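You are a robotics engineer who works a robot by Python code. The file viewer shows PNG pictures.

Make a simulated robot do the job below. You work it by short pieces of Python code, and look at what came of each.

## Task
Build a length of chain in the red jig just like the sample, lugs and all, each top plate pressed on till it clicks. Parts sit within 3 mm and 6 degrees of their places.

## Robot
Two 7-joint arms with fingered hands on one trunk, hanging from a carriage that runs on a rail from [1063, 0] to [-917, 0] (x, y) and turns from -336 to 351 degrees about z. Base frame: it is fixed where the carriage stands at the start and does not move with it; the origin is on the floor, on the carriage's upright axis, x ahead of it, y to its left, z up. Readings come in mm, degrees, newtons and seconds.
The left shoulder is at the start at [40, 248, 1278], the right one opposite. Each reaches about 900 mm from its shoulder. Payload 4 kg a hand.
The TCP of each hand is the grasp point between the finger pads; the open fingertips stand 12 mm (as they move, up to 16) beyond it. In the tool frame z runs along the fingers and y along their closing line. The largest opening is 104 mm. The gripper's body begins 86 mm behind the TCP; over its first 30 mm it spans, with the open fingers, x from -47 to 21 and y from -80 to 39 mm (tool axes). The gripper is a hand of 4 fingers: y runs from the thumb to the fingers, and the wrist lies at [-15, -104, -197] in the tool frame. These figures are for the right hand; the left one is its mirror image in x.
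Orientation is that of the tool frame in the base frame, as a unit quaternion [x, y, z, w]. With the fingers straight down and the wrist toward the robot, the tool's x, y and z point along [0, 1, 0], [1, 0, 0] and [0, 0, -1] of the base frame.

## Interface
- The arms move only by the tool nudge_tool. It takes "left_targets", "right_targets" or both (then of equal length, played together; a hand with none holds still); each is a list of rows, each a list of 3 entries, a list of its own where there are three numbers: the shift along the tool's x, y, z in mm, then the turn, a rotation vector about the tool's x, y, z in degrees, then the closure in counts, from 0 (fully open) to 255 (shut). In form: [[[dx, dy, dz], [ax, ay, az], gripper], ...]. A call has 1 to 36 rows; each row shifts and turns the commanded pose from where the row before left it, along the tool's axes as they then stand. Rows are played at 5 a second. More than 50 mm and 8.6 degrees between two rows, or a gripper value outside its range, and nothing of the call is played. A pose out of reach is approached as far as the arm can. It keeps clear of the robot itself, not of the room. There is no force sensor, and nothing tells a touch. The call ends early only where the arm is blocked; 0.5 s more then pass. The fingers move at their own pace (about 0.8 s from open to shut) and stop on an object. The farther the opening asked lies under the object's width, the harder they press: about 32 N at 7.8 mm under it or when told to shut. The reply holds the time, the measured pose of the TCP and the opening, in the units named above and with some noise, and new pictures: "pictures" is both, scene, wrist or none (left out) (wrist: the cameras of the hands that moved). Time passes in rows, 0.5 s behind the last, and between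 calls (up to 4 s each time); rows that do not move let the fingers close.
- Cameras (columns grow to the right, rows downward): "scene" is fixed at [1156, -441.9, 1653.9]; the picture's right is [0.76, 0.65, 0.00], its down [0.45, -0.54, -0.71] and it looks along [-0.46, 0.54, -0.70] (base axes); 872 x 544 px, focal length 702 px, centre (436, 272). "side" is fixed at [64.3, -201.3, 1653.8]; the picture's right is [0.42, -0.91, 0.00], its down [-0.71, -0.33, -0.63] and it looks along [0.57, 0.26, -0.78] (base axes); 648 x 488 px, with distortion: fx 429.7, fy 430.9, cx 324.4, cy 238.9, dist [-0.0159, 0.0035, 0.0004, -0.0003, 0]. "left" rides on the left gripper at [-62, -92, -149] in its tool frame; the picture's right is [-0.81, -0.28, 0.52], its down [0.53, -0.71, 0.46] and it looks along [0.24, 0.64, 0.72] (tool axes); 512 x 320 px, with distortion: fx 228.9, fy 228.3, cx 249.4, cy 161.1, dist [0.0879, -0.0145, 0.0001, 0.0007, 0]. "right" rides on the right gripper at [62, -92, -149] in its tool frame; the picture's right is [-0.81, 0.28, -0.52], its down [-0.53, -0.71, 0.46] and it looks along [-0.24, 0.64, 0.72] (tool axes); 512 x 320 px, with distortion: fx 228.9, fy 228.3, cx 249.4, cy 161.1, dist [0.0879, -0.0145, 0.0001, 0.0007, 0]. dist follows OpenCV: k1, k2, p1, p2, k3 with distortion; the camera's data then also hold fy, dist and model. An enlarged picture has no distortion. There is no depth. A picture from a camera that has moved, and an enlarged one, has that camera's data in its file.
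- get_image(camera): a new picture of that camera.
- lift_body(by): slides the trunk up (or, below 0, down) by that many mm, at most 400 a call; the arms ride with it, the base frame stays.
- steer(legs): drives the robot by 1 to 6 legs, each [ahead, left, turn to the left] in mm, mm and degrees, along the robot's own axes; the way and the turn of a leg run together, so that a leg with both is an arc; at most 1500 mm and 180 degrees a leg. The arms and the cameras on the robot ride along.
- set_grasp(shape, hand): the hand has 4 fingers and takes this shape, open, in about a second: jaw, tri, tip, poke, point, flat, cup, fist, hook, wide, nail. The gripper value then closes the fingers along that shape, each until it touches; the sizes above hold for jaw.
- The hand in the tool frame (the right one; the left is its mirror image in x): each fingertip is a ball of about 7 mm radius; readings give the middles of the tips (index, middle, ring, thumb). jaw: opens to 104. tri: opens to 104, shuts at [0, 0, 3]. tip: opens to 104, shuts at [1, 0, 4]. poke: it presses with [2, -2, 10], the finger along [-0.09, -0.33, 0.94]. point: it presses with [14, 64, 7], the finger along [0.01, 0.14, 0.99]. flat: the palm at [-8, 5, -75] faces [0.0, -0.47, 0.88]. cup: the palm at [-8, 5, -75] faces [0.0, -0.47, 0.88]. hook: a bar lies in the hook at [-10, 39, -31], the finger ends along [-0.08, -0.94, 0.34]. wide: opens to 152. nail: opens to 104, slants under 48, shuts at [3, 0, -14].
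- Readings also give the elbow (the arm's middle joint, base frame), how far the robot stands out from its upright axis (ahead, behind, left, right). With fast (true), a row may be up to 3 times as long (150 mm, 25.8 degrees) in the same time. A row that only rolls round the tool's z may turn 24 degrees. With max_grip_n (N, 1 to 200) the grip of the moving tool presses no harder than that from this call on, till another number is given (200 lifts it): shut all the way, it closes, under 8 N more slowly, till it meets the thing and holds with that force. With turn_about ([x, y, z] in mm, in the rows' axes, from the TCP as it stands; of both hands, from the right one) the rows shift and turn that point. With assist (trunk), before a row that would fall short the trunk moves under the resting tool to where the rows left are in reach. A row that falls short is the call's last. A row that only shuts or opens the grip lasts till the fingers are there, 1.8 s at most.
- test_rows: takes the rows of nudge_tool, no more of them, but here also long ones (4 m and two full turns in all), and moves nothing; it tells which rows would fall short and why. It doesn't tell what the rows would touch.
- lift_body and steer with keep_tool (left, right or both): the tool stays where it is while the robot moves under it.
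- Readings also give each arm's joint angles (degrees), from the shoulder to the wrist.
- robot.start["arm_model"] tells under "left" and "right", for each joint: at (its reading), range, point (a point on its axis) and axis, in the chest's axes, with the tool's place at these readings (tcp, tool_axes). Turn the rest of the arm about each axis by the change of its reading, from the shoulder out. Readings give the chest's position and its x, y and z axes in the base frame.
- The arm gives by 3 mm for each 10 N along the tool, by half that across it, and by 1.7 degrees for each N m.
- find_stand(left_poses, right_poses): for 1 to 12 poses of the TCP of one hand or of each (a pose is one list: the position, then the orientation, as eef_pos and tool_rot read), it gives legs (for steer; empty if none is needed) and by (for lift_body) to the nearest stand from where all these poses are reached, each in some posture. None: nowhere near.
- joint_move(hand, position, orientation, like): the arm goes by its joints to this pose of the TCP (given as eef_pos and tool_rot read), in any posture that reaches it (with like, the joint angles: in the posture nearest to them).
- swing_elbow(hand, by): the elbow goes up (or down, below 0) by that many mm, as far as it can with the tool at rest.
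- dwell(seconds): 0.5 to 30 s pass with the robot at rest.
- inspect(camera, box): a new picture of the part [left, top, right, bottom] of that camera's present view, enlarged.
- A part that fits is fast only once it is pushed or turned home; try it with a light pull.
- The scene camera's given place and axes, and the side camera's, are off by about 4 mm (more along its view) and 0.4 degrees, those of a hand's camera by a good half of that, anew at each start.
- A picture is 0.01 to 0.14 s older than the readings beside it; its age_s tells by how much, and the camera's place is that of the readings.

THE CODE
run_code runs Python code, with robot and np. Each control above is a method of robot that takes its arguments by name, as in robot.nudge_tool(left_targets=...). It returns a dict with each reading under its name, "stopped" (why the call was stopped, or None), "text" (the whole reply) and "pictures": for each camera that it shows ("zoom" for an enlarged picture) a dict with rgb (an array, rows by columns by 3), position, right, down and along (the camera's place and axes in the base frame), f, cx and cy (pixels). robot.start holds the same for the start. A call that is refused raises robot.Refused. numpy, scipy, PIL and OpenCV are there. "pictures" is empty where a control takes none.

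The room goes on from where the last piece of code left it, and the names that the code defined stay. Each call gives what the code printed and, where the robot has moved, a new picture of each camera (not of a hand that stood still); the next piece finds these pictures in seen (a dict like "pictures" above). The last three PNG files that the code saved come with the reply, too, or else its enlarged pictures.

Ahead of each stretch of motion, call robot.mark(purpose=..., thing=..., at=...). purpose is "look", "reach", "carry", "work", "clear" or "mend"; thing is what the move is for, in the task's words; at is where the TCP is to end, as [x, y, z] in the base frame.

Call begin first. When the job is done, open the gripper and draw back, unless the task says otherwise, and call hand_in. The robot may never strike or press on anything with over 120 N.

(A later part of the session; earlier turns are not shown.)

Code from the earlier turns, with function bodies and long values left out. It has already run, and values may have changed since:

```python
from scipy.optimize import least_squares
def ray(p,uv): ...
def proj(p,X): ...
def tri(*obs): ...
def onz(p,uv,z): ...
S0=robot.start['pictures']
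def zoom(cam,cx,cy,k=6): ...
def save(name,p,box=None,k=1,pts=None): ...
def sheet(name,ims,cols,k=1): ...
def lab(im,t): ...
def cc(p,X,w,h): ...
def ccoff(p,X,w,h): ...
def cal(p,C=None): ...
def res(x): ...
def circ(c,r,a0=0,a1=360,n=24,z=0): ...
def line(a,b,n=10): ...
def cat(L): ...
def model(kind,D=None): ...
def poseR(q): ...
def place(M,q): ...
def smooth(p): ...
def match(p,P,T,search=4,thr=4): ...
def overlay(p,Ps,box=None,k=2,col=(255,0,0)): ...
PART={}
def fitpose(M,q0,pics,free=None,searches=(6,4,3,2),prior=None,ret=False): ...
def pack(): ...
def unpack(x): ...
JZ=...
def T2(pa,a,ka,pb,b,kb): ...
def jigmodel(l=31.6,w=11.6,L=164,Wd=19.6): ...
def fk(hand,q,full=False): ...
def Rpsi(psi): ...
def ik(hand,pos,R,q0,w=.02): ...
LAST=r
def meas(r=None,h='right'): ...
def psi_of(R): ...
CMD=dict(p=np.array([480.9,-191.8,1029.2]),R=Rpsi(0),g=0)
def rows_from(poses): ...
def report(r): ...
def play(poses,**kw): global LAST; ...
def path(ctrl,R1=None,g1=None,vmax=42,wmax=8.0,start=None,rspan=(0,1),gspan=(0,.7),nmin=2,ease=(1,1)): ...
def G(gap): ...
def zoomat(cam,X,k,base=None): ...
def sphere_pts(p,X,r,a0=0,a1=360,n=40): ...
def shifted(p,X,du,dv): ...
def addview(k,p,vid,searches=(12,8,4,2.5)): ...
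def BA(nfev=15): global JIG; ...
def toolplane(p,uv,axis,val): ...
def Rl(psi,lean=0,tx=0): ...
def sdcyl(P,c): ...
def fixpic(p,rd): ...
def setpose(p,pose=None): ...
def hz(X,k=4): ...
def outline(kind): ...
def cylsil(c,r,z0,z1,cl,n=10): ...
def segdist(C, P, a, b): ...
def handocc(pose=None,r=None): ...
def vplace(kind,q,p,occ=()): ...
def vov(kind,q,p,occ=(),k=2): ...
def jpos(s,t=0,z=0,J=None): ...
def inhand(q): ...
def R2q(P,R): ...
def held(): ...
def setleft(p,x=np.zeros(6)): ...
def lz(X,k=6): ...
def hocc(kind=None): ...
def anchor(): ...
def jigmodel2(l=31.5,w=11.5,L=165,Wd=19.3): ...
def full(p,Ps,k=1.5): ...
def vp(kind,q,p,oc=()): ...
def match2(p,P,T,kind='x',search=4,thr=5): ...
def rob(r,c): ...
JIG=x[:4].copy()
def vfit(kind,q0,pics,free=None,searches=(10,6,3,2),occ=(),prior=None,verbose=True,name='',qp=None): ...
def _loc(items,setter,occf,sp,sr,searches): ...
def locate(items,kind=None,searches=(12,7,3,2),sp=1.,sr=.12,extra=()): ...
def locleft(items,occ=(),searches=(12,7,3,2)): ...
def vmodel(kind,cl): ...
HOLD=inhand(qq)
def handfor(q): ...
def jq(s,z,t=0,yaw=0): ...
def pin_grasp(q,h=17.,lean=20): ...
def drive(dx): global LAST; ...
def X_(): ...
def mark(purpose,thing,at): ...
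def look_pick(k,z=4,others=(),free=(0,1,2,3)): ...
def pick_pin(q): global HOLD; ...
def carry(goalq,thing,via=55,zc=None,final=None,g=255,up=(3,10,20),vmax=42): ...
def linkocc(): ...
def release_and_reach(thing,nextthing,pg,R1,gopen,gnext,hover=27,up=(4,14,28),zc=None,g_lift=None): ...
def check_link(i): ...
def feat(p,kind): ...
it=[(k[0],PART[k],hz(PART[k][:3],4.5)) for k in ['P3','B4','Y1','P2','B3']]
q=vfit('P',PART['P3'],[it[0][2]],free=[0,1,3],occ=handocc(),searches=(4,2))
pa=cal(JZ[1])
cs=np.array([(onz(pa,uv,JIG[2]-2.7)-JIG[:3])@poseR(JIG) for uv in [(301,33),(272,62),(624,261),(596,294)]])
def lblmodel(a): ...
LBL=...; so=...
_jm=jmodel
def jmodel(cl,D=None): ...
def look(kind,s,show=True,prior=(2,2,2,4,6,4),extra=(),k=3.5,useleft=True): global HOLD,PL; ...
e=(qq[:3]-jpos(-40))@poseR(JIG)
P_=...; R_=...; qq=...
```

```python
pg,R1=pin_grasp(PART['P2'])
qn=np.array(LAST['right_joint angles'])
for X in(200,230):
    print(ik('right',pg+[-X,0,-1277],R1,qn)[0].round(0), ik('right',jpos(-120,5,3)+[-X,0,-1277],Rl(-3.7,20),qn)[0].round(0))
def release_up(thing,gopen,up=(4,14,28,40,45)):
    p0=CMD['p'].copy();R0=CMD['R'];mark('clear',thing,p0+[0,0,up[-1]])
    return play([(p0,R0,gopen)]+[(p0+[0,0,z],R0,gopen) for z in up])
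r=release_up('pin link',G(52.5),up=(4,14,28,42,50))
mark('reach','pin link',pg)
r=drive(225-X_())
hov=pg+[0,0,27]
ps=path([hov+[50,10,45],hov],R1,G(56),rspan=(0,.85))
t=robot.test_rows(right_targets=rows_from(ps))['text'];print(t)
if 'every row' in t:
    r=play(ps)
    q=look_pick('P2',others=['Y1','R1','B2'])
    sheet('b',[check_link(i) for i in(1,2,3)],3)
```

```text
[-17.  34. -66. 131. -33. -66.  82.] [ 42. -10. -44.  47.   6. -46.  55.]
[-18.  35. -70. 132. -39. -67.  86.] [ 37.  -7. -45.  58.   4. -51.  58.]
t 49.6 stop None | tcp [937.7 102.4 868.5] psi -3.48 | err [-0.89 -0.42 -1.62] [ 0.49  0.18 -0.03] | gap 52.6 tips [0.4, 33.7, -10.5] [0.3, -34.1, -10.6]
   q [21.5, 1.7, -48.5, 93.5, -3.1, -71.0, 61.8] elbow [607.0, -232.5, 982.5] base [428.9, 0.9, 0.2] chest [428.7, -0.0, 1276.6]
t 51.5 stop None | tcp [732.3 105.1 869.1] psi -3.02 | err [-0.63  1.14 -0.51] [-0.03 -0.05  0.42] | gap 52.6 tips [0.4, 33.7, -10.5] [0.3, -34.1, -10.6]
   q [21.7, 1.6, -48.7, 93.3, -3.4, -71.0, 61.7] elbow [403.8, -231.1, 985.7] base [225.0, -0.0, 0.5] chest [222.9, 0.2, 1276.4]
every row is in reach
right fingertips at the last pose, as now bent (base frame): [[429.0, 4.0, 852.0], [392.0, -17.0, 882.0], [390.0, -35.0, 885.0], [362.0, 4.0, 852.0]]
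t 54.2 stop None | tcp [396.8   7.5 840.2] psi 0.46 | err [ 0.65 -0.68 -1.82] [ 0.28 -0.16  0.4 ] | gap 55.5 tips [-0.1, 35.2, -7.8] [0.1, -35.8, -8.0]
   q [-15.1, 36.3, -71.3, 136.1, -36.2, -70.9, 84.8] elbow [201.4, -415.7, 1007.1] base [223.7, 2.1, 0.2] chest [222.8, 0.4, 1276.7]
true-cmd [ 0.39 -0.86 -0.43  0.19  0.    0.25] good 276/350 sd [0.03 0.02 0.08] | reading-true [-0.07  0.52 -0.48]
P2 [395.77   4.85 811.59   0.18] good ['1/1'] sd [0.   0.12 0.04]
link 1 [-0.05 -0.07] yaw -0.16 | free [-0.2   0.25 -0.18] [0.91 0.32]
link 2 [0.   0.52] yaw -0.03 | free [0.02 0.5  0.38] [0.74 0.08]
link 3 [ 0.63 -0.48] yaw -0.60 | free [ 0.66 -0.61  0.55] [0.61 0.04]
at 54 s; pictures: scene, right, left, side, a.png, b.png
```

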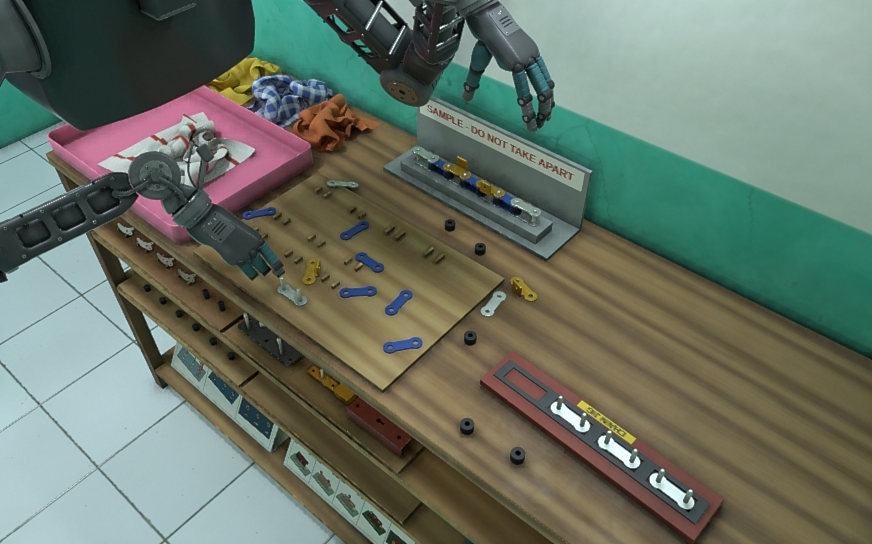

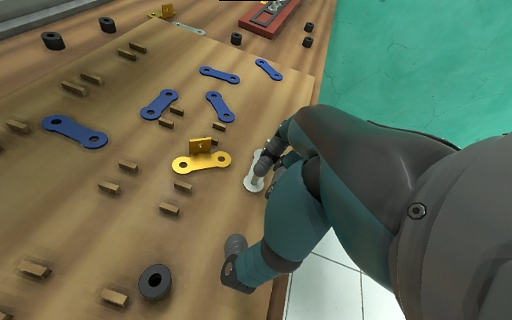

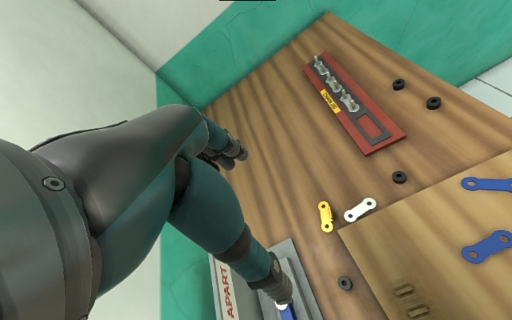

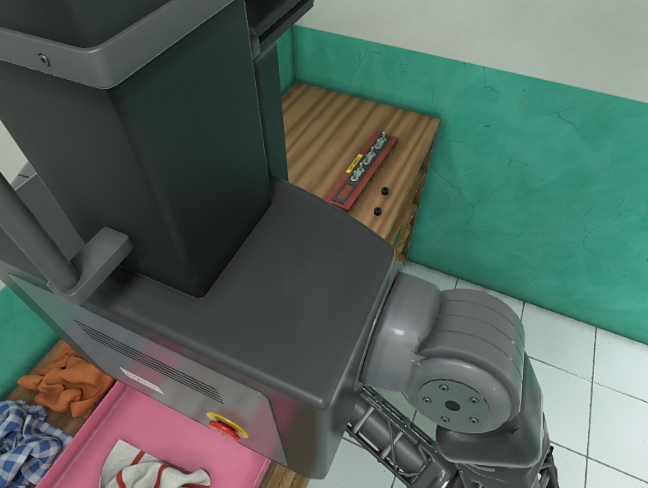

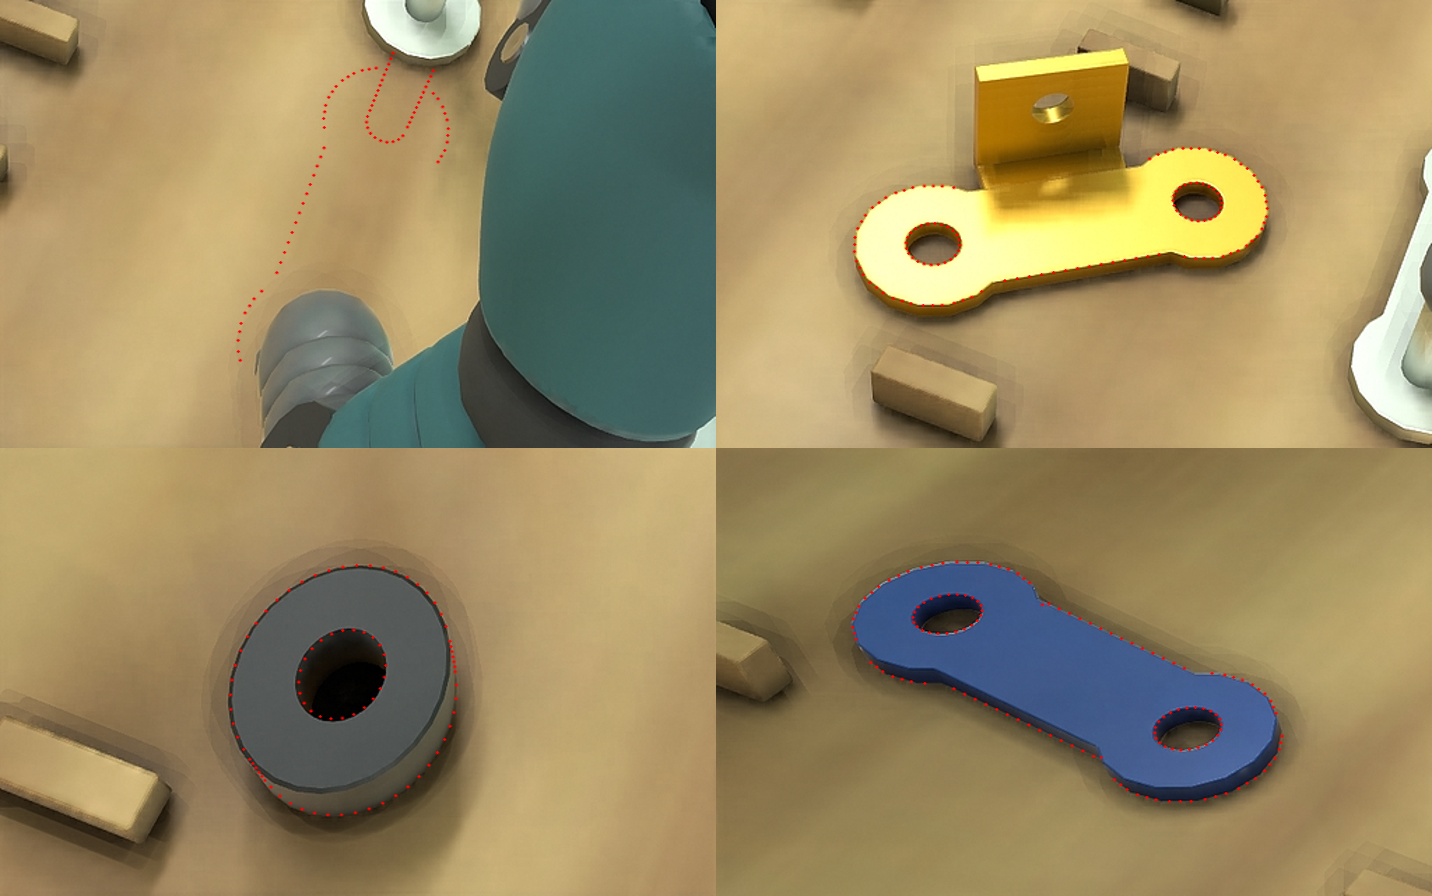

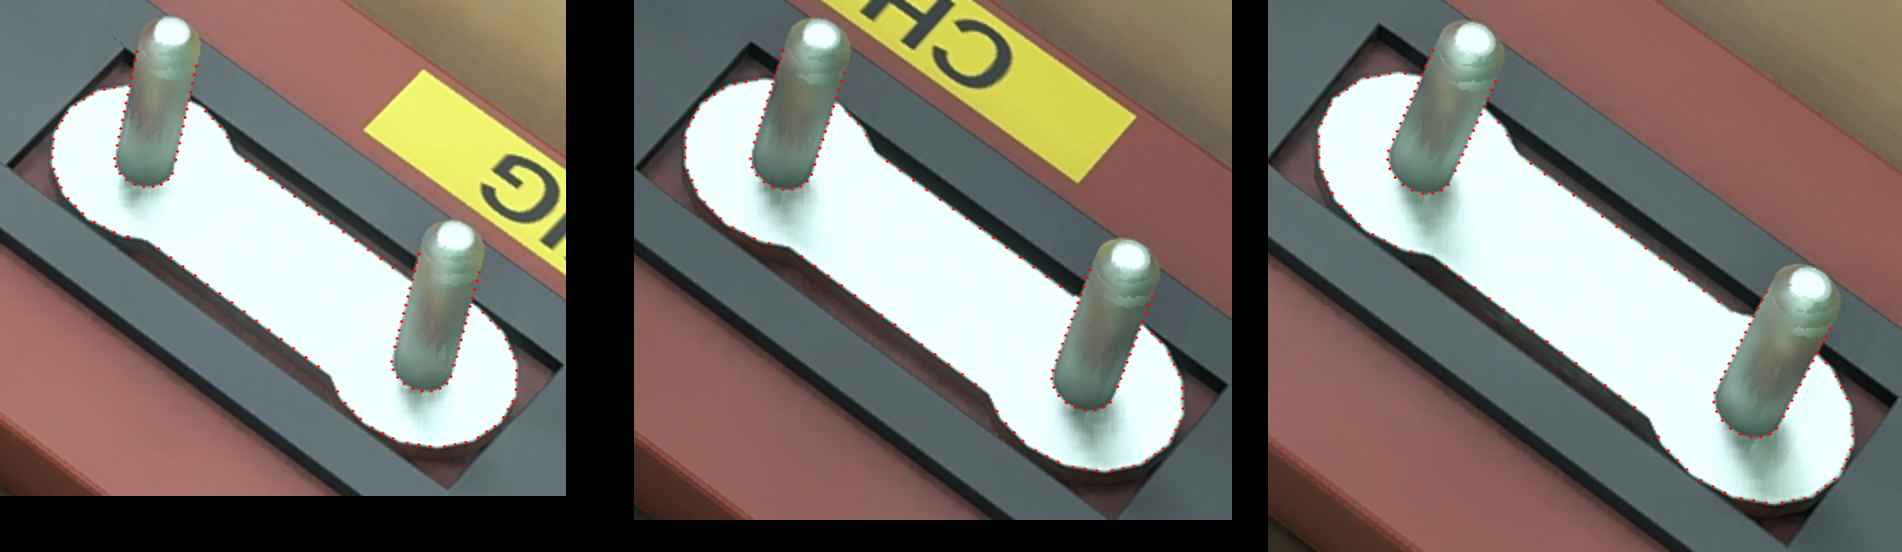

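```python
sc=cal(S0['scene'])
Xn=onz(sc,(292,297),811.6);print(Xn)
zs=zoomat('scene',Xn,6,S0['scene'])
q=vfit('P',np.r_[Xn,0],[zs],free=[0,1,3],searches=(20,12,6,3,2),occ=handocc())
PART['P2']=q
DONE={'P1','P3','P4'}
def recheck(keys=None):
    for k in keys or [k for k in PART if k not in DONE]:
        z=zoomat('scene',PART[k][:3],6,S0['scene'])
        try:
            fr=[0,1,3] if k[0]!='R' else [0,1]
            q=vfit(k[0],PART[k],[z],free=fr,verbose=False,searches=(6,3,2))
            W=place(vplace(k[0],q,z),q);m=match2(z,*W,k[0],2);res_=((proj(cal(z),W[0])-m[0])*m[1]).sum(1)
            print(k,(q-PART[k])[:4],'%.2f'%np.mean(m[2]&(abs(res_)<1)),end=' | ')
        except Exception as e: print(k,'fail',e)
    print()
recheck()
sheet('a',[vov('P',q,zs,k=3),full(hz(q[:3],4),[vp('P',q,hz(q[:3],4),handocc())],1.5)],2)
```

```text
[464.66   1.76 811.6 ]
P [461.23   5.51 811.6    0.39] good ['130/131'] sd [0.04 0.02 0.07]
B1 [-0.11  0.08  0.   -0.03] 0.97 | B2 [-0.16  0.2   0.    0.01] 0.99 | B3 [-0.1   0.14  0.   -0.01] 0.96 | B4 [-0.1   0.07  0.    0.04] 0.98 | B5 [-0.11  0.01  0.   -0.01] 0.96 | B6 [-0.08  0.05  0.   -0.06] 0.97 | S1 [0.02 0.12 0.   0.06] 0.89 | S2 [-0.03  0.    0.    0.05] 1.00 | Y1 [-0.12  0.05  0.    0.01] 1.00 | Y2 [-0.    0.09  0.   -0.08] 1.00 | P2 [0.   0.   0.   0.03] 0.90 | R1 [-0.68  0.41  0.    0.  ] 0.14 | R2 [-0.23  0.27  0.    0.  ] 0.94 | R3 [-0.17  0.25  0.    0.  ] 0.89 | R4 [-0.04  0.12  0.    0.  ] 0.95 | R5 [0.03 0.01 0.   0.  ] 1.00 | R6 [0.03 0.03 0.   0.  ] 1.00 |
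at 54 s; pictures: a.png
```

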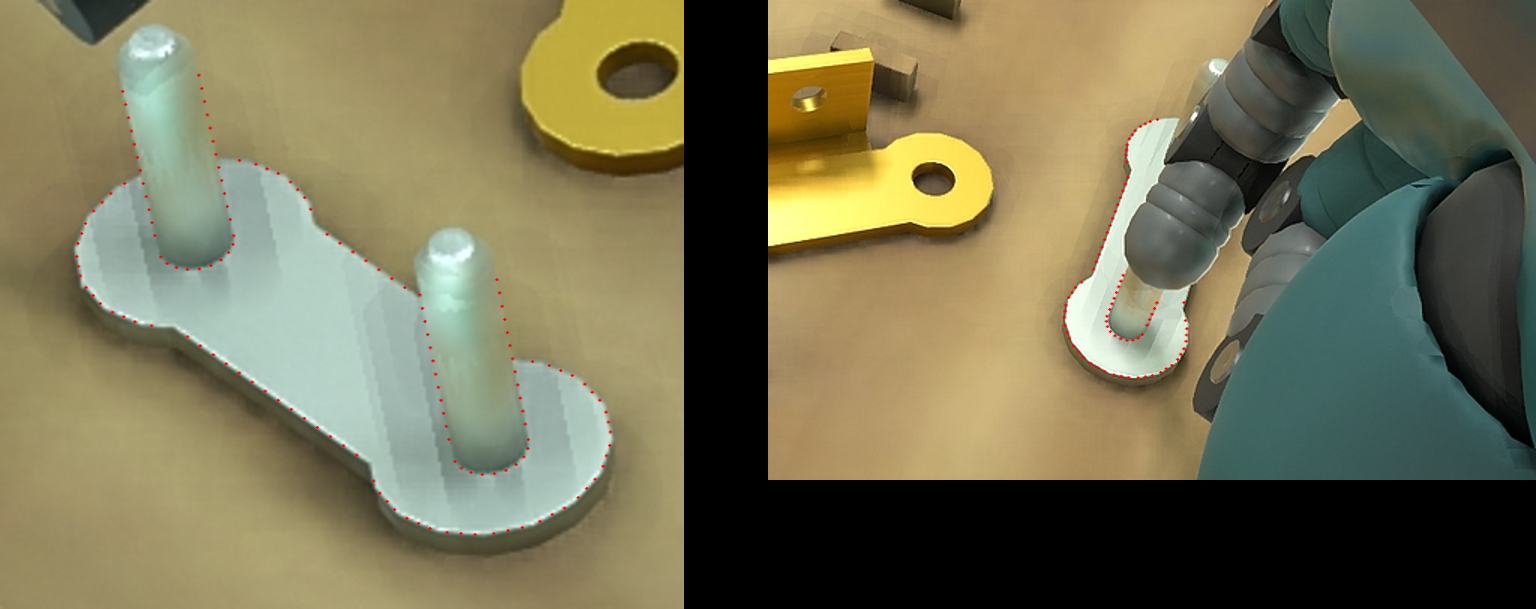

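```python
pg,R1=pin_grasp(PART['P2']);hov=pg+[0,0,27];mark('reach','pin link',pg)
r=play(path([CMD['p']+[10,0,12],hov+[-5,0,12],hov],R1,G(56),vmax=30))
q=look_pick('P2',others=['Y1','B3','B2'])
if np.linalg.norm(q[:2]-PART['P2'][:2])<1.5:
    qq=pick_pin(q);DONE.add('P2')
    ps=carry(jq(-120,7.5),'pin link',via=45)
    t=robot.test_rows(right_targets=rows_from(ps))['text'];print(t)
    if 'every row' in t:
        r=play(ps)
        CMD['p']=(CMD['p']+meas()[0])/2
        qq=look('P',-120,extra=linkocc())
```

```text
t 55.5 stop None | tcp [461.5  10.8 843.8] psi 0.34 | err [-0.1   1.63  1.77] [-0.13 -0.39 -0.05] | gap 55.5 tips [-0.1, 35.2, -7.8] [0.1, -35.8, -8.0]
   q [-7.6, 33.2, -65.4, 133.8, -24.3, -71.6, 79.4] elbow [239.2, -401.5, 989.7] base [223.7, 2.1, 0.2] chest [222.9, 0.4, 1276.4]
true-cmd [ 1.98  0.39  0.3  -0.03 -0.14  0.07] good 337/403 sd [0.04 0.02 0.07] | reading-true [-2.03  0.43  0.58]
P2 [461.22   5.43 811.6    0.55] good ['65/66'] sd [0.06 0.04 0.12]
t 57.7 stop None | tcp [460.4   7.4 814.3] psi 0.36 | err [-1.19 -1.69 -0.73] [-0.37 -0.31 -0.19] | gap 42.4 tips [0.8, 28.3, -14.4] [0.7, -29.1, -15.0]
   q [-8.8, 33.8, -65.4, 129.6, -26.1, -67.0, 81.8] elbow [235.1, -404.6, 994.9] base [223.7, 2.1, 0.2] chest [222.8, 0.4, 1276.4]
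P [462.21   6.83 811.91   1.21   0.13   0.34] good ['91/92'] sd [0.15 0.02 0.26 0.07 0.14 0.26]
hold [-3.2   0.6   2.16]
every row is in reach
right fingertips at the last pose, as now bent (base frame): [[884.0, 99.0, 839.0], [851.0, 81.0, 868.0], [845.0, 63.0, 871.0], [826.0, 103.0, 840.0]]
t 61.4 stop None | tcp [855.  105.9 825.9] psi -4.15 | err [-3.29  0.8  -1.21] [-0.05  0.16  0.27] | gap 42.2 tips [0.2, 27.9, -15.0] [1.0, -27.8, -14.5]
   q [42.2, -1.4, -56.5, 59.2, 10.6, -51.4, 66.6] elbow [493.2, -213.6, 1047.1] base [223.7, 2.1, 0.2] chest [222.8, 0.4, 1276.3]
true-cmd [-0.84  0.14 -0.94 -0.    0.01  0.08] good 70/70 sd [0.08 0.02 0.15] | reading-true [-0.81  0.26  0.34]
left off [-0.01 -0.41  0.5  -0.04 -0.06 -0.17] good 368/370 sd [0.19 0.22 0.33]
P [856.16 103.59 824.48  -3.55  -1.93   0.01] good ['89/90'] sd [0.25 0.03 0.46 0.07 0.13 0.41]
P [856.36 103.57 824.18  -3.53  -1.92  -0.34] good ['86/89', '96/96'] sd [0.11 0.03 0.18 0.06 0.12 0.19]
in jig frame [-2.43  0.63  7.69] yaw 0.23 tilt [-1.92 -0.34] slip [ 0.83  0.09 -1.55]
at 61 s; pictures: scene, right, side, a.png
```

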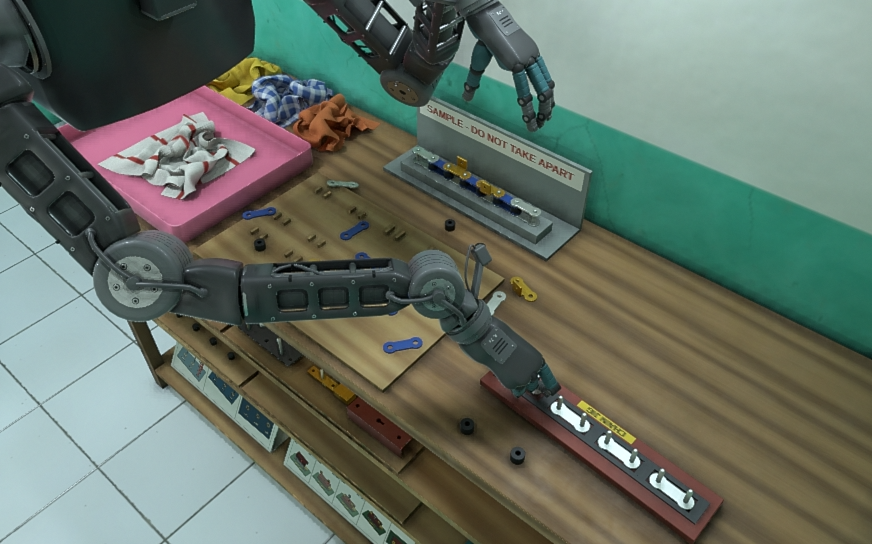

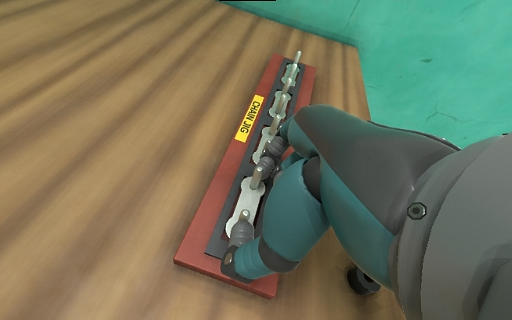

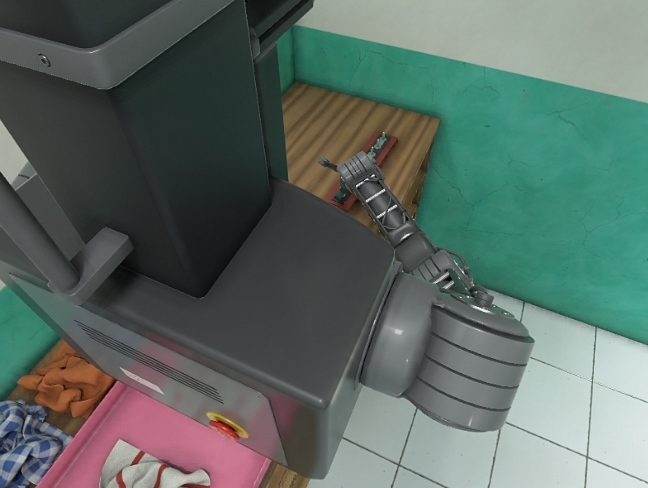

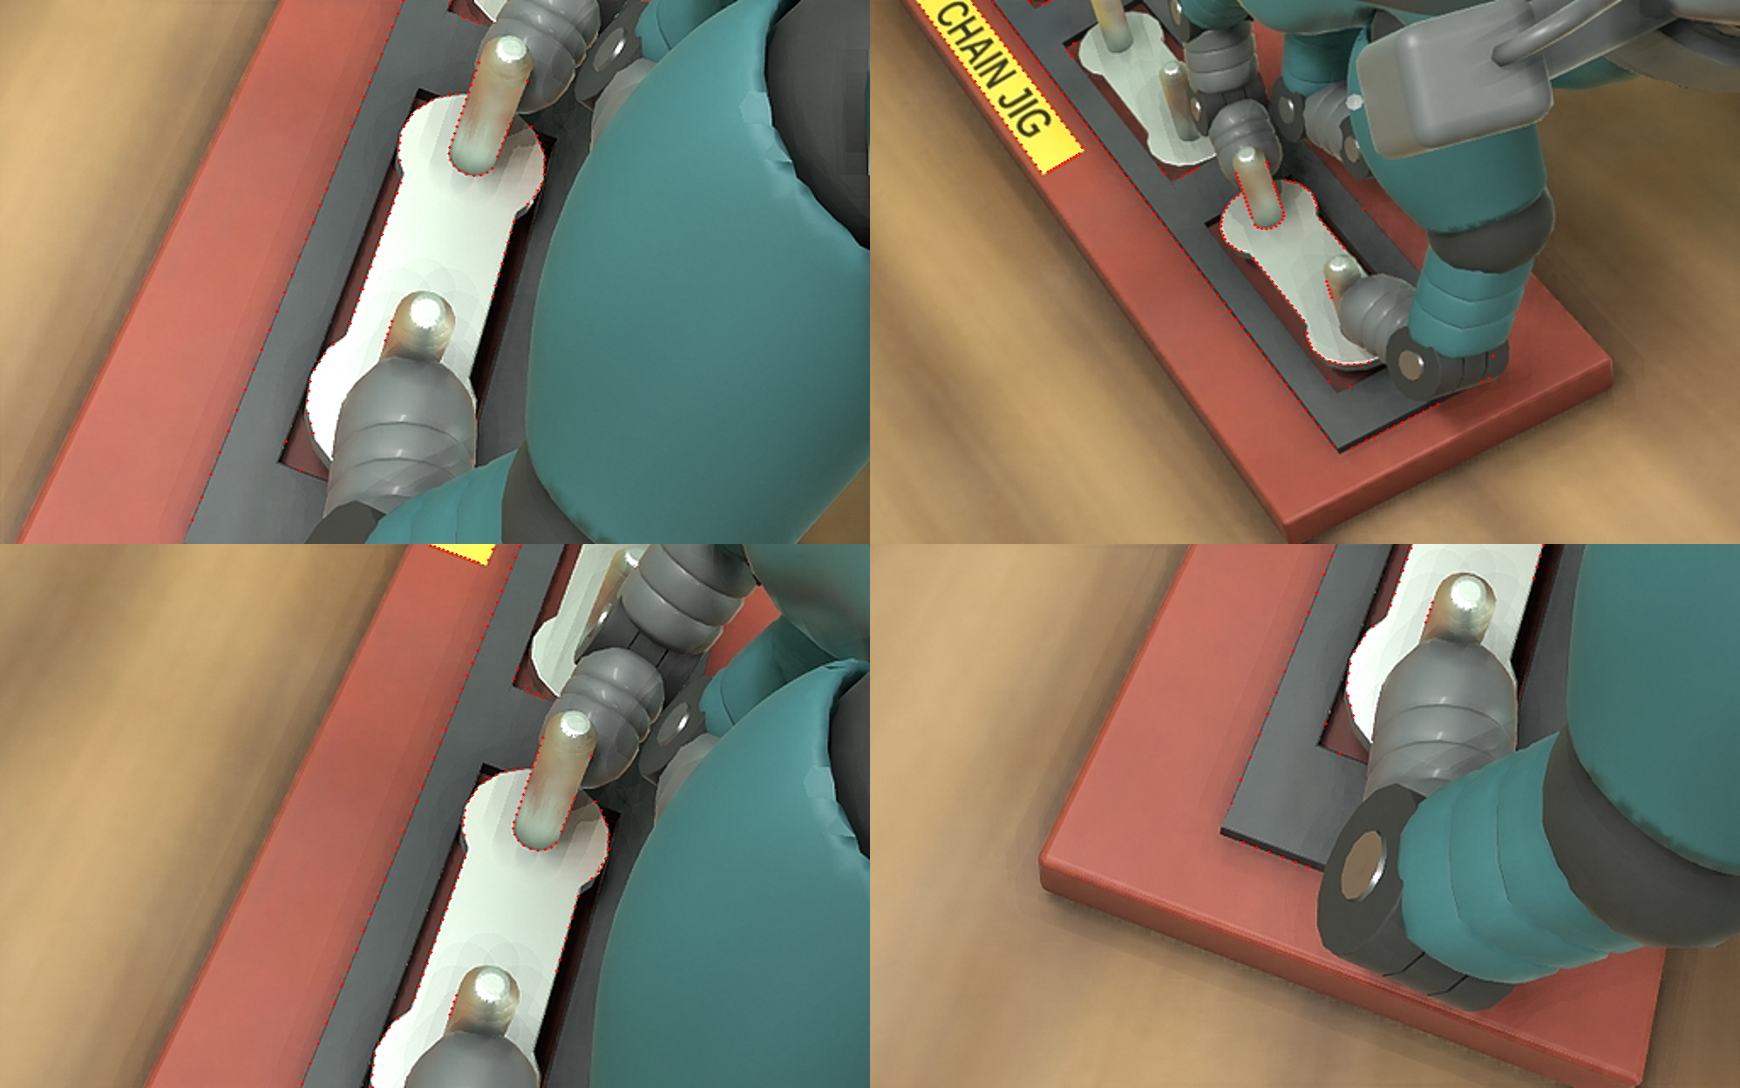

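```python
P_,R_=handfor(jq(-120,4.2))
r=play([(P_+[0,0,z],R_,255) for z in (1.3,0)])
qq=look('P',-120,extra=linkocc(),show=False)
e=(qq[:3]-jpos(-120))@poseR(JIG)
if np.hypot(e[0],e[1])<1.0:
    P_,R_=handfor(jq(-120+e[0]*.3,0.1,e[1]*.3))
    r=play([(P_+[0,0,z],R_,255) for z in (2.8,1.2,0)])
    qq=look('P',-120,extra=linkocc())
```

```text
t 62.3 stop None | tcp [858.7 103.9 822.2] psi -4.76 | err [ 0.5  -0.9   0.05] [-0.33  0.16 -0.18] | gap 42.2 tips [0.2, 27.9, -15.0] [1.0, -27.8, -14.5]
   q [41.9, -1.4, -55.8, 58.2, 11.3, -49.6, 66.7] elbow [493.1, -212.9, 1047.6] base [223.7, 2.1, 0.2] chest [222.7, 0.3, 1276.3]
true-cmd [ 0.54 -0.29 -0.23 -0.    0.01 -0.08] good 78/78 sd [0.07 0.02 0.13] | reading-true [-0.04 -0.61  0.28]
left off [-0.17 -0.46  0.47 -0.05 -0.05 -0.17] good 387/388 sd [0.17 0.22 0.32]
P [858.91 102.51 821.06  -3.82  -0.02   0.54] good ['88/89'] sd [0.25 0.03 0.46 0.07 0.13 0.41]
P [859.26 102.49 820.38  -3.89  -0.14  -0.15] good ['86/88', '95/95'] sd [0.11 0.02 0.16 0.06 0.13 0.19]
in jig frame [ 0.54 -0.26  3.88] yaw -0.13 tilt [-0.14 -0.15] slip [-0.03 -0.01  0.08]
t 63.2 stop None | tcp [859.  104.2 818.9] psi -4.28 | err [ 0.62 -0.51  0.76] [-0.32 -0.09  0.25] | gap 42.6 tips [0.8, 28.7, -14.8] [1.0, -27.8, -14.5]
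   q [41.8, -1.3, -55.7, 57.9, 11.7, -48.8, 66.1] elbow [493.1, -212.9, 1047.6] base [223.7, 2.1, 0.2] chest [223.0, 0.5, 1276.3]
true-cmd [ 0.87 -0.2   2.06  0.   -0.03  0.1 ] good 79/80 sd [0.07 0.03 0.13] | reading-true [-0.24 -0.31 -1.31]
left off [-0.11 -0.52  0.52 -0.05 -0.06 -0.17] good 378/380 sd [0.18 0.22 0.32]
P [859.53 102.06 819.68  -4.01  -2.35  -0.34] good ['89/90'] sd [0.25 0.02 0.45 0.07 0.14 0.43]
P [859.92 102.04 818.96  -4.04  -2.35  -0.99] good ['86/89', '99/99'] sd [0.1  0.02 0.15 0.06 0.12 0.19]
in jig frame [ 1.23 -0.66  2.46] yaw -0.27 tilt [-2.35 -0.99] slip [-0.3   0.19 -0.44]
at 63 s; pictures: scene, right, side, a.png
```

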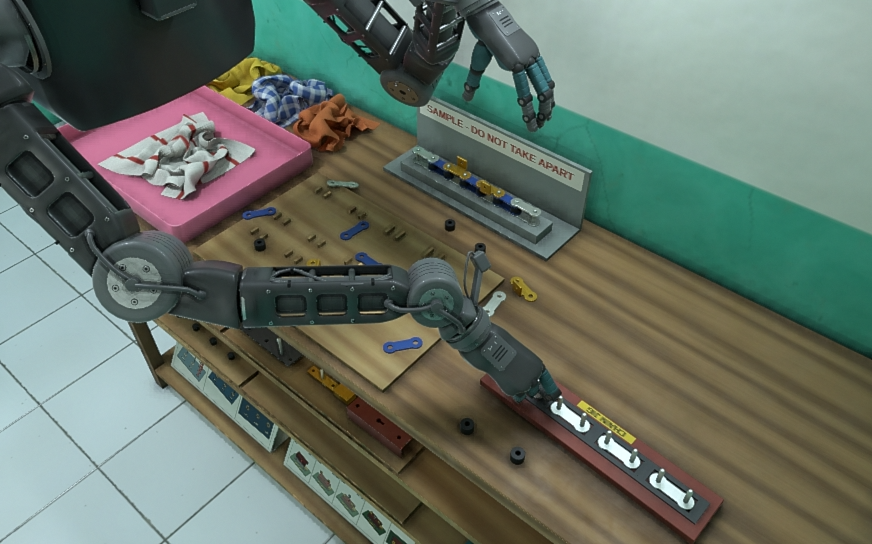

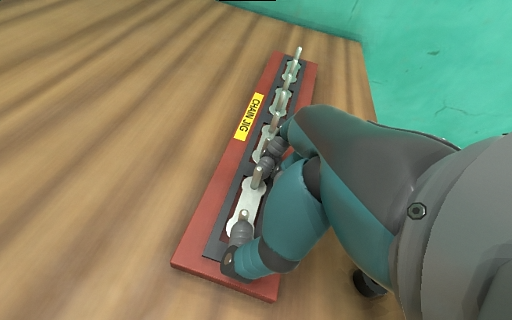

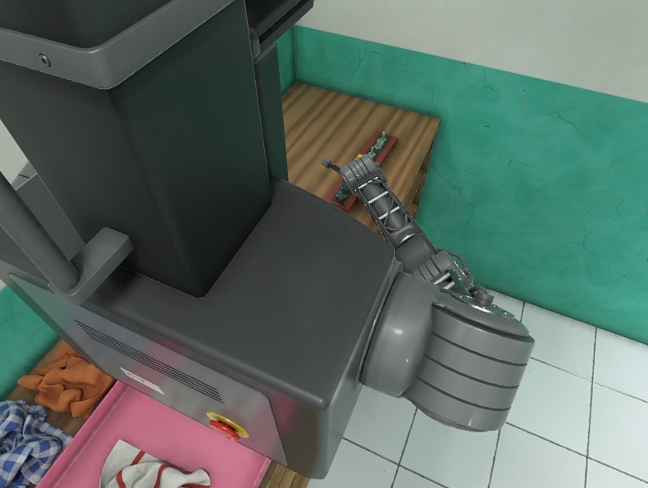

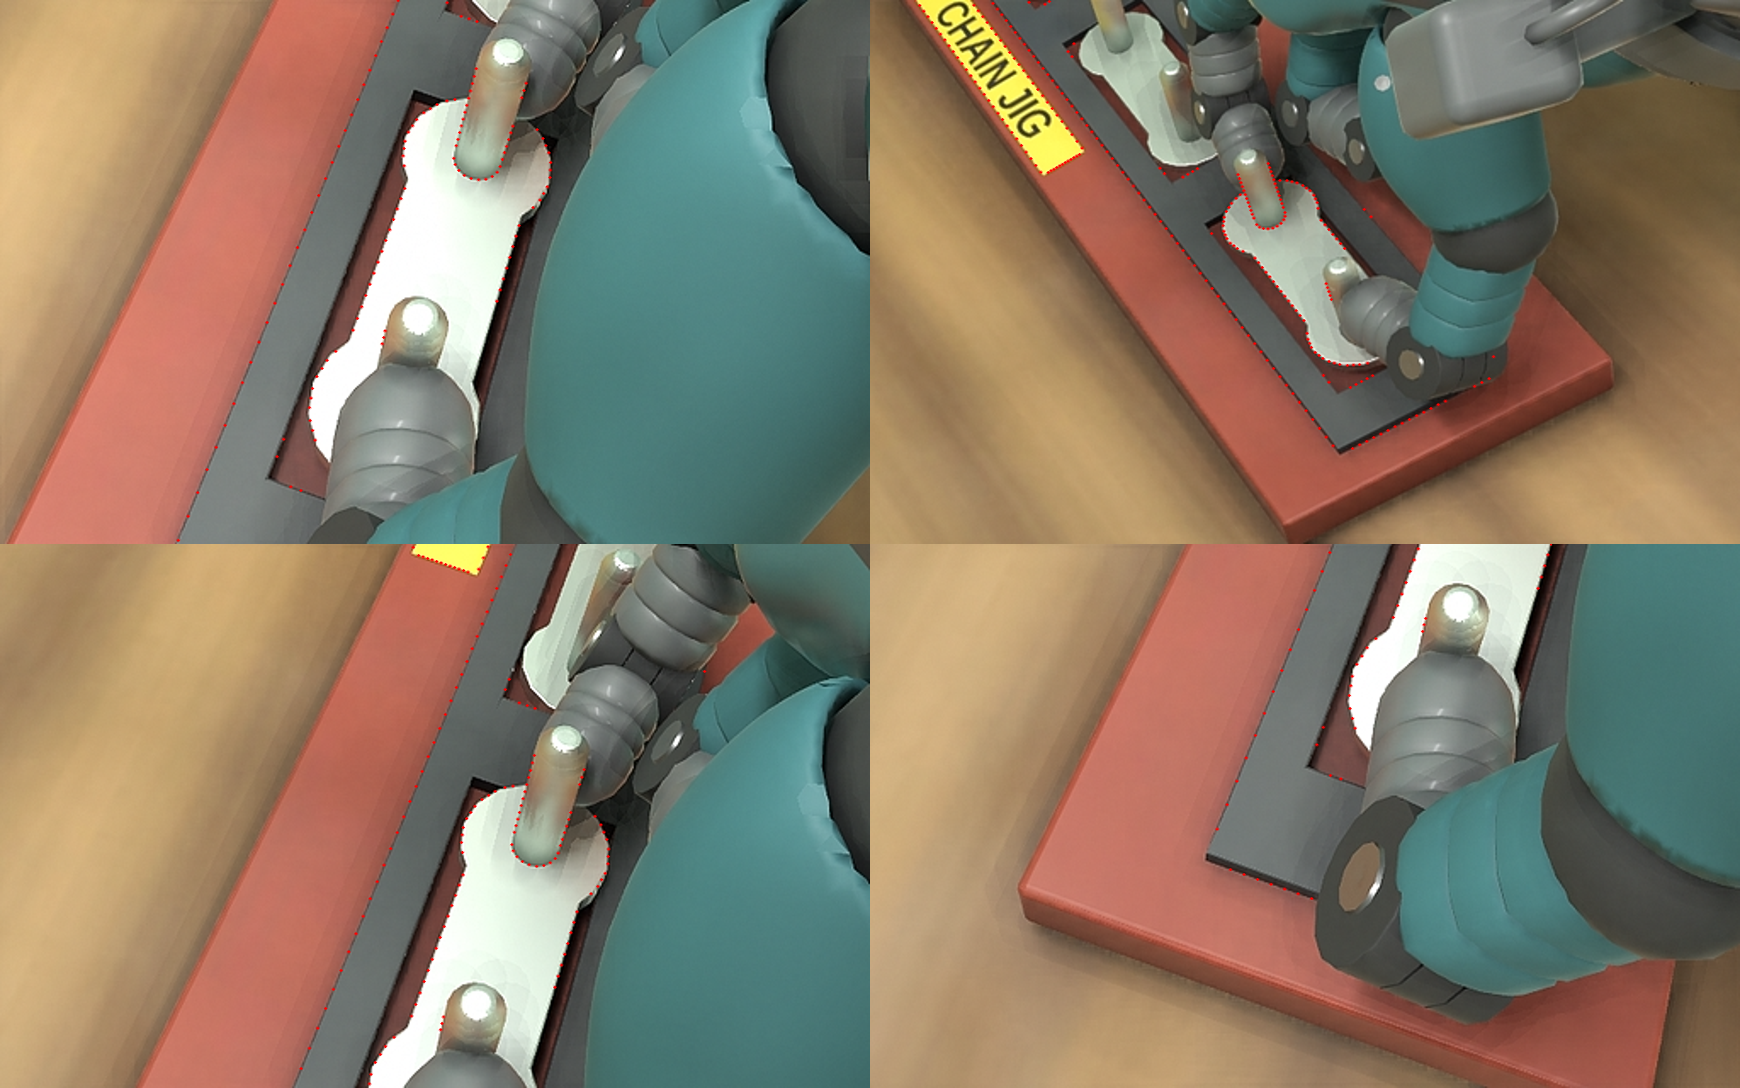

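```python
CMD['p']=CMD['p']-[0,0,2.0]
d=poseR(JIG)@np.array([-1.4,0.6,0]);p0=CMD['p'].copy();R0=CMD['R']
mark('mend','pin link',p0+d)
r=play([(p0+d*a+[0,0,z],R0,255) for a,z in((.4,1.8),(1,2.0),(1,1.2),(1,0))])
qq=look('P',-120,extra=linkocc())
```

```text
t 64.2 stop None | tcp [858.  104.5 819.5] psi -4.34 | err [ 0.11 -0.7   1.29] [-0.42  0.04  0.09] | gap 42.1 tips [1.0, 28.0, -14.1] [1.0, -27.8, -14.5]
   q [41.8, -1.4, -55.7, 57.9, 11.6, -49.0, 66.2] elbow [493.1, -212.9, 1047.6] base [223.7, 2.1, 0.2] chest [222.9, 0.5, 1276.3]
true-cmd [ 0.44 -0.25  1.33  0.   -0.02  0.03] good 77/77 sd [0.07 0.02 0.13] | reading-true [-0.32 -0.45 -0.04]
left off [-0.11 -0.4   0.51 -0.04 -0.07 -0.17] good 373/373 sd [0.19 0.22 0.33]
P [858.58 102.21 818.71  -3.81  -4.87   0.2 ] good ['83/85'] sd [0.25 0.02 0.47 0.07 0.15 0.42]
P [858.81 102.2  818.28  -3.83  -4.79  -0.25] good ['83/84', '100/100'] sd [0.09 0.02 0.15 0.06 0.11 0.19]
in jig frame [ 0.11 -0.58  1.79] yaw -0.07 tilt [-4.79 -0.25] slip [-0.28 -0.17 -0.1 ]
at 64 s; pictures: scene, side, a.png
```

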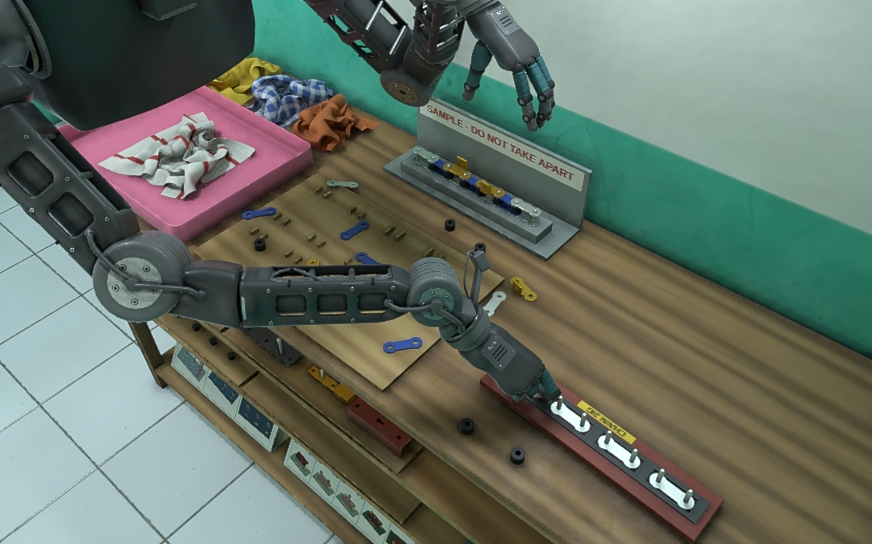

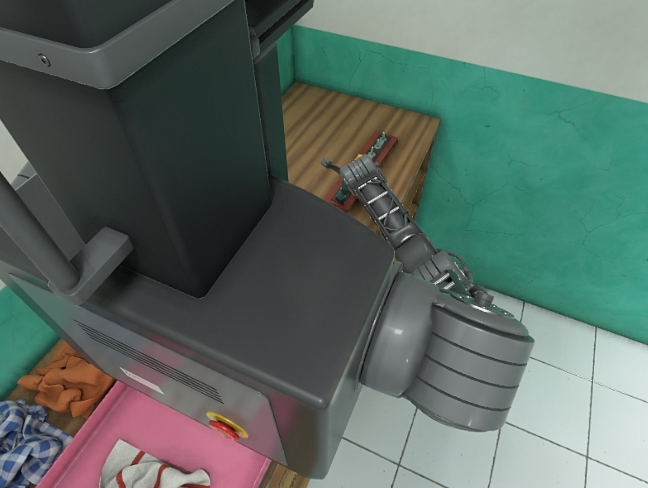

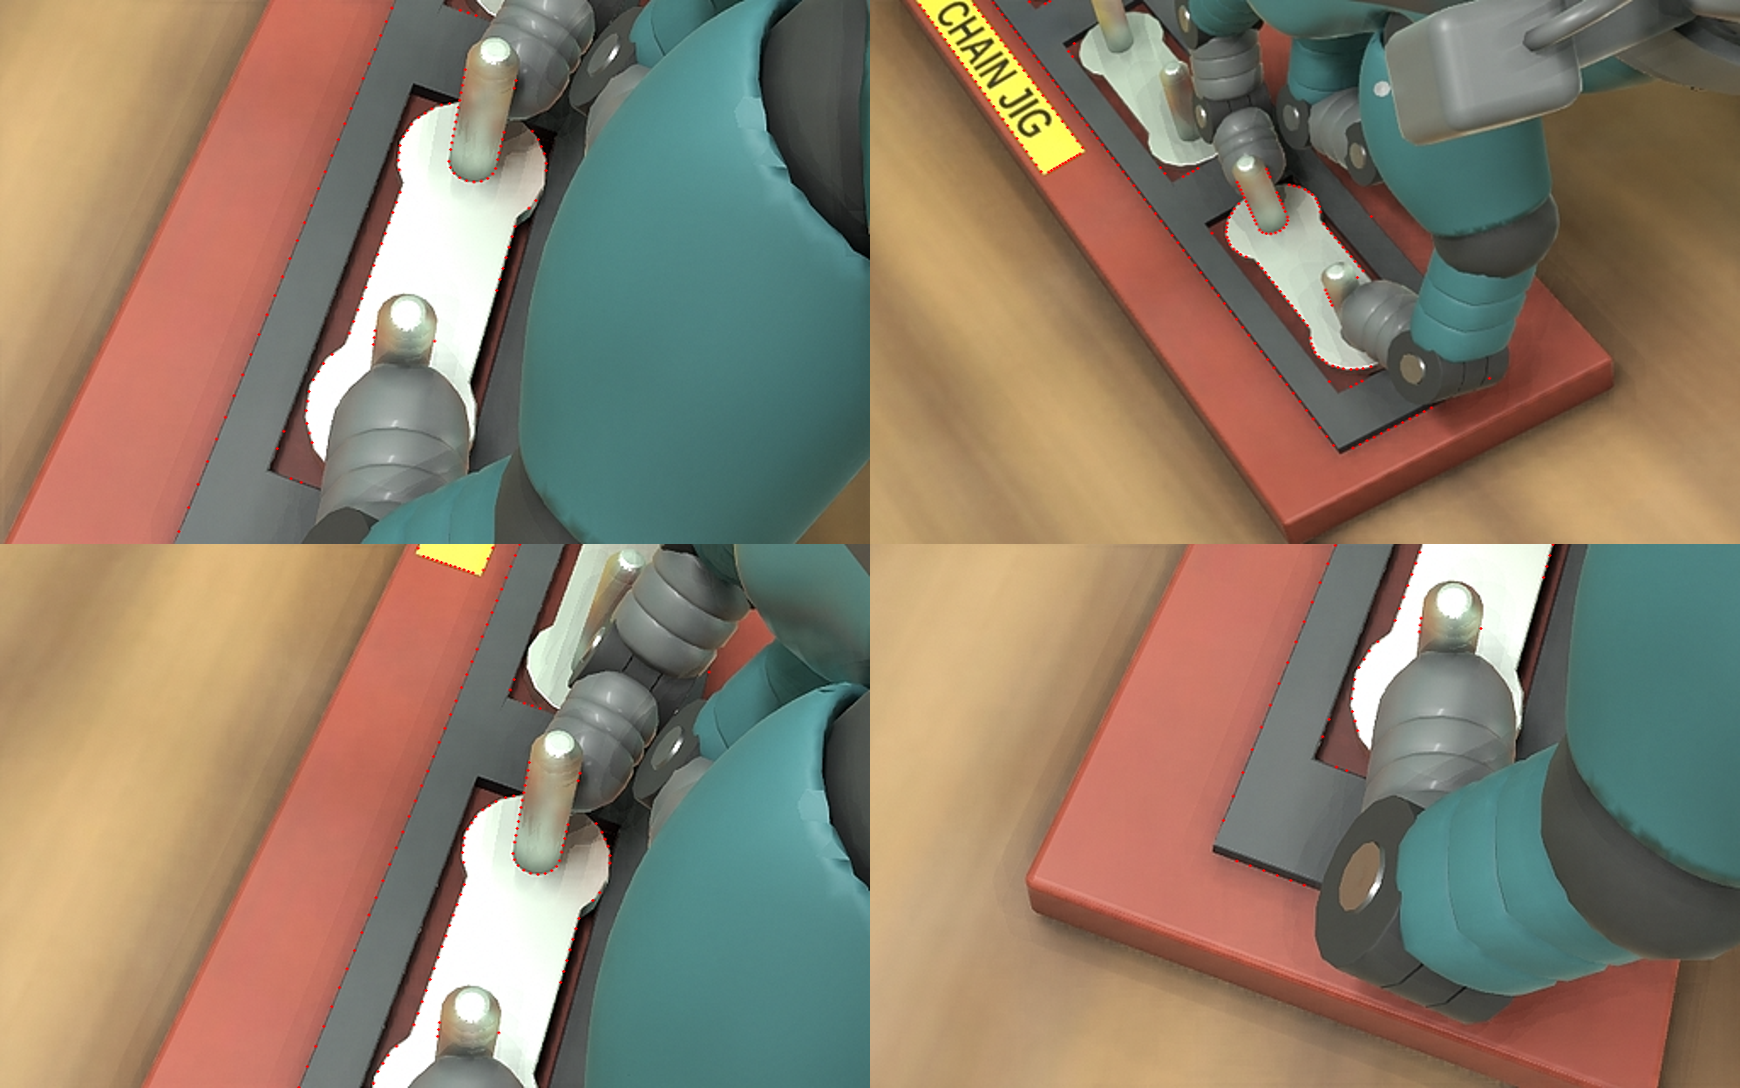

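```python
CMD['p']=CMD['p']-[0,0,1.2]
P_,R_=handfor(jq(-120.1,3.8,0.1));mark('mend','pin link',P_-[0,0,3.7])
r=play(path([P_],R_,255))
qq=look('P',-120,extra=linkocc(),show=False)
e=(qq[:3]-jpos(-120))@poseR(JIG)
if abs(e[0])<.7 and abs(e[1])<.7:
    P_,R_=handfor(jq(-120.2,0.1,0.1));R_=CMD['R'];P_=CMD['p']+jpos(-120.2,0.1,0.1)-qq[:3]
    r=play([(P_+[0,0,z],R_,255) for z in (2.6,1.2,0)])
    qq=look('P',-120,extra=linkocc())
```

```text
t 65.1 stop None | tcp [858.2 105.2 821.7] psi -4.25 | err [ 0.05 -0.32 -0.08] [-0.4  -0.08  0.04] | gap 42.1 tips [1.0, 28.0, -14.1] [1.0, -27.8, -14.5]
   q [40.2, 0.2, -54.1, 59.7, 14.0, -45.4, 65.9] elbow [487.4, -222.8, 1042.7] base [223.7, 2.1, 0.2] chest [222.8, 0.4, 1276.3]
true-cmd [ 0.11 -0.65  0.64  0.   -0.01 -0.02] good 74/76 sd [0.07 0.03 0.14] | reading-true [-0.06  0.32 -0.72]
left off [-0.16 -0.48  0.53 -0.05 -0.05 -0.17] good 399/400 sd [0.18 0.22 0.32]
P [858.32 102.79 821.56  -3.84   2.93   0.87] good ['86/88'] sd [0.24 0.03 0.45 0.08 0.14 0.39]
P [859.09 102.88 820.15  -4.03   2.89  -0.14] good ['85/88', '104/105'] sd [0.07 0.02 0.12 0.06 0.13 0.16]
in jig frame [0.34 0.12 3.65] yaw -0.26 tilt [ 2.89 -0.14] slip [0.24 0.29 1.  ]
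t 65.9 stop None | tcp [856.2 106.1 819.8] psi -4.06 | err [-1.52  1.21  0.94] [-0.24  0.05  0.26] | gap 42.1 tips [1.0, 28.0, -14.1] [2.2, -27.9, -15.4]
   q [40.0, 0.1, -54.2, 59.4, 13.8, -45.1, 65.9] elbow [488.4, -220.9, 1039.5] base [223.7, 2.1, 0.2] chest [222.9, 0.3, 1276.4]
true-cmd [-0.45  0.84  0.81  0.   -0.01  0.01] good 76/76 sd [0.07 0.03 0.13] | reading-true [-1.07  0.36  0.12]
left off [-0.13 -0.45  0.55 -0.04 -0.06 -0.17] good 376/376 sd [0.19 0.22 0.32]
P [857.43 103.48 818.77  -3.98   1.7    1.96] good ['85/88'] sd [0.24 0.03 0.44 0.08 0.14 0.4 ]
P [857.75 103.51 818.19  -4.06   1.68   1.46] good ['83/86', '95/95'] sd [0.08 0.02 0.12 0.06 0.12 0.16]
in jig frame [-1.03  0.66  1.7 ] yaw -0.3 tilt [1.68 1.46] slip [ 0.13 -0.34 -0.82]
at 66 s; pictures: scene, right, side, a.png
```

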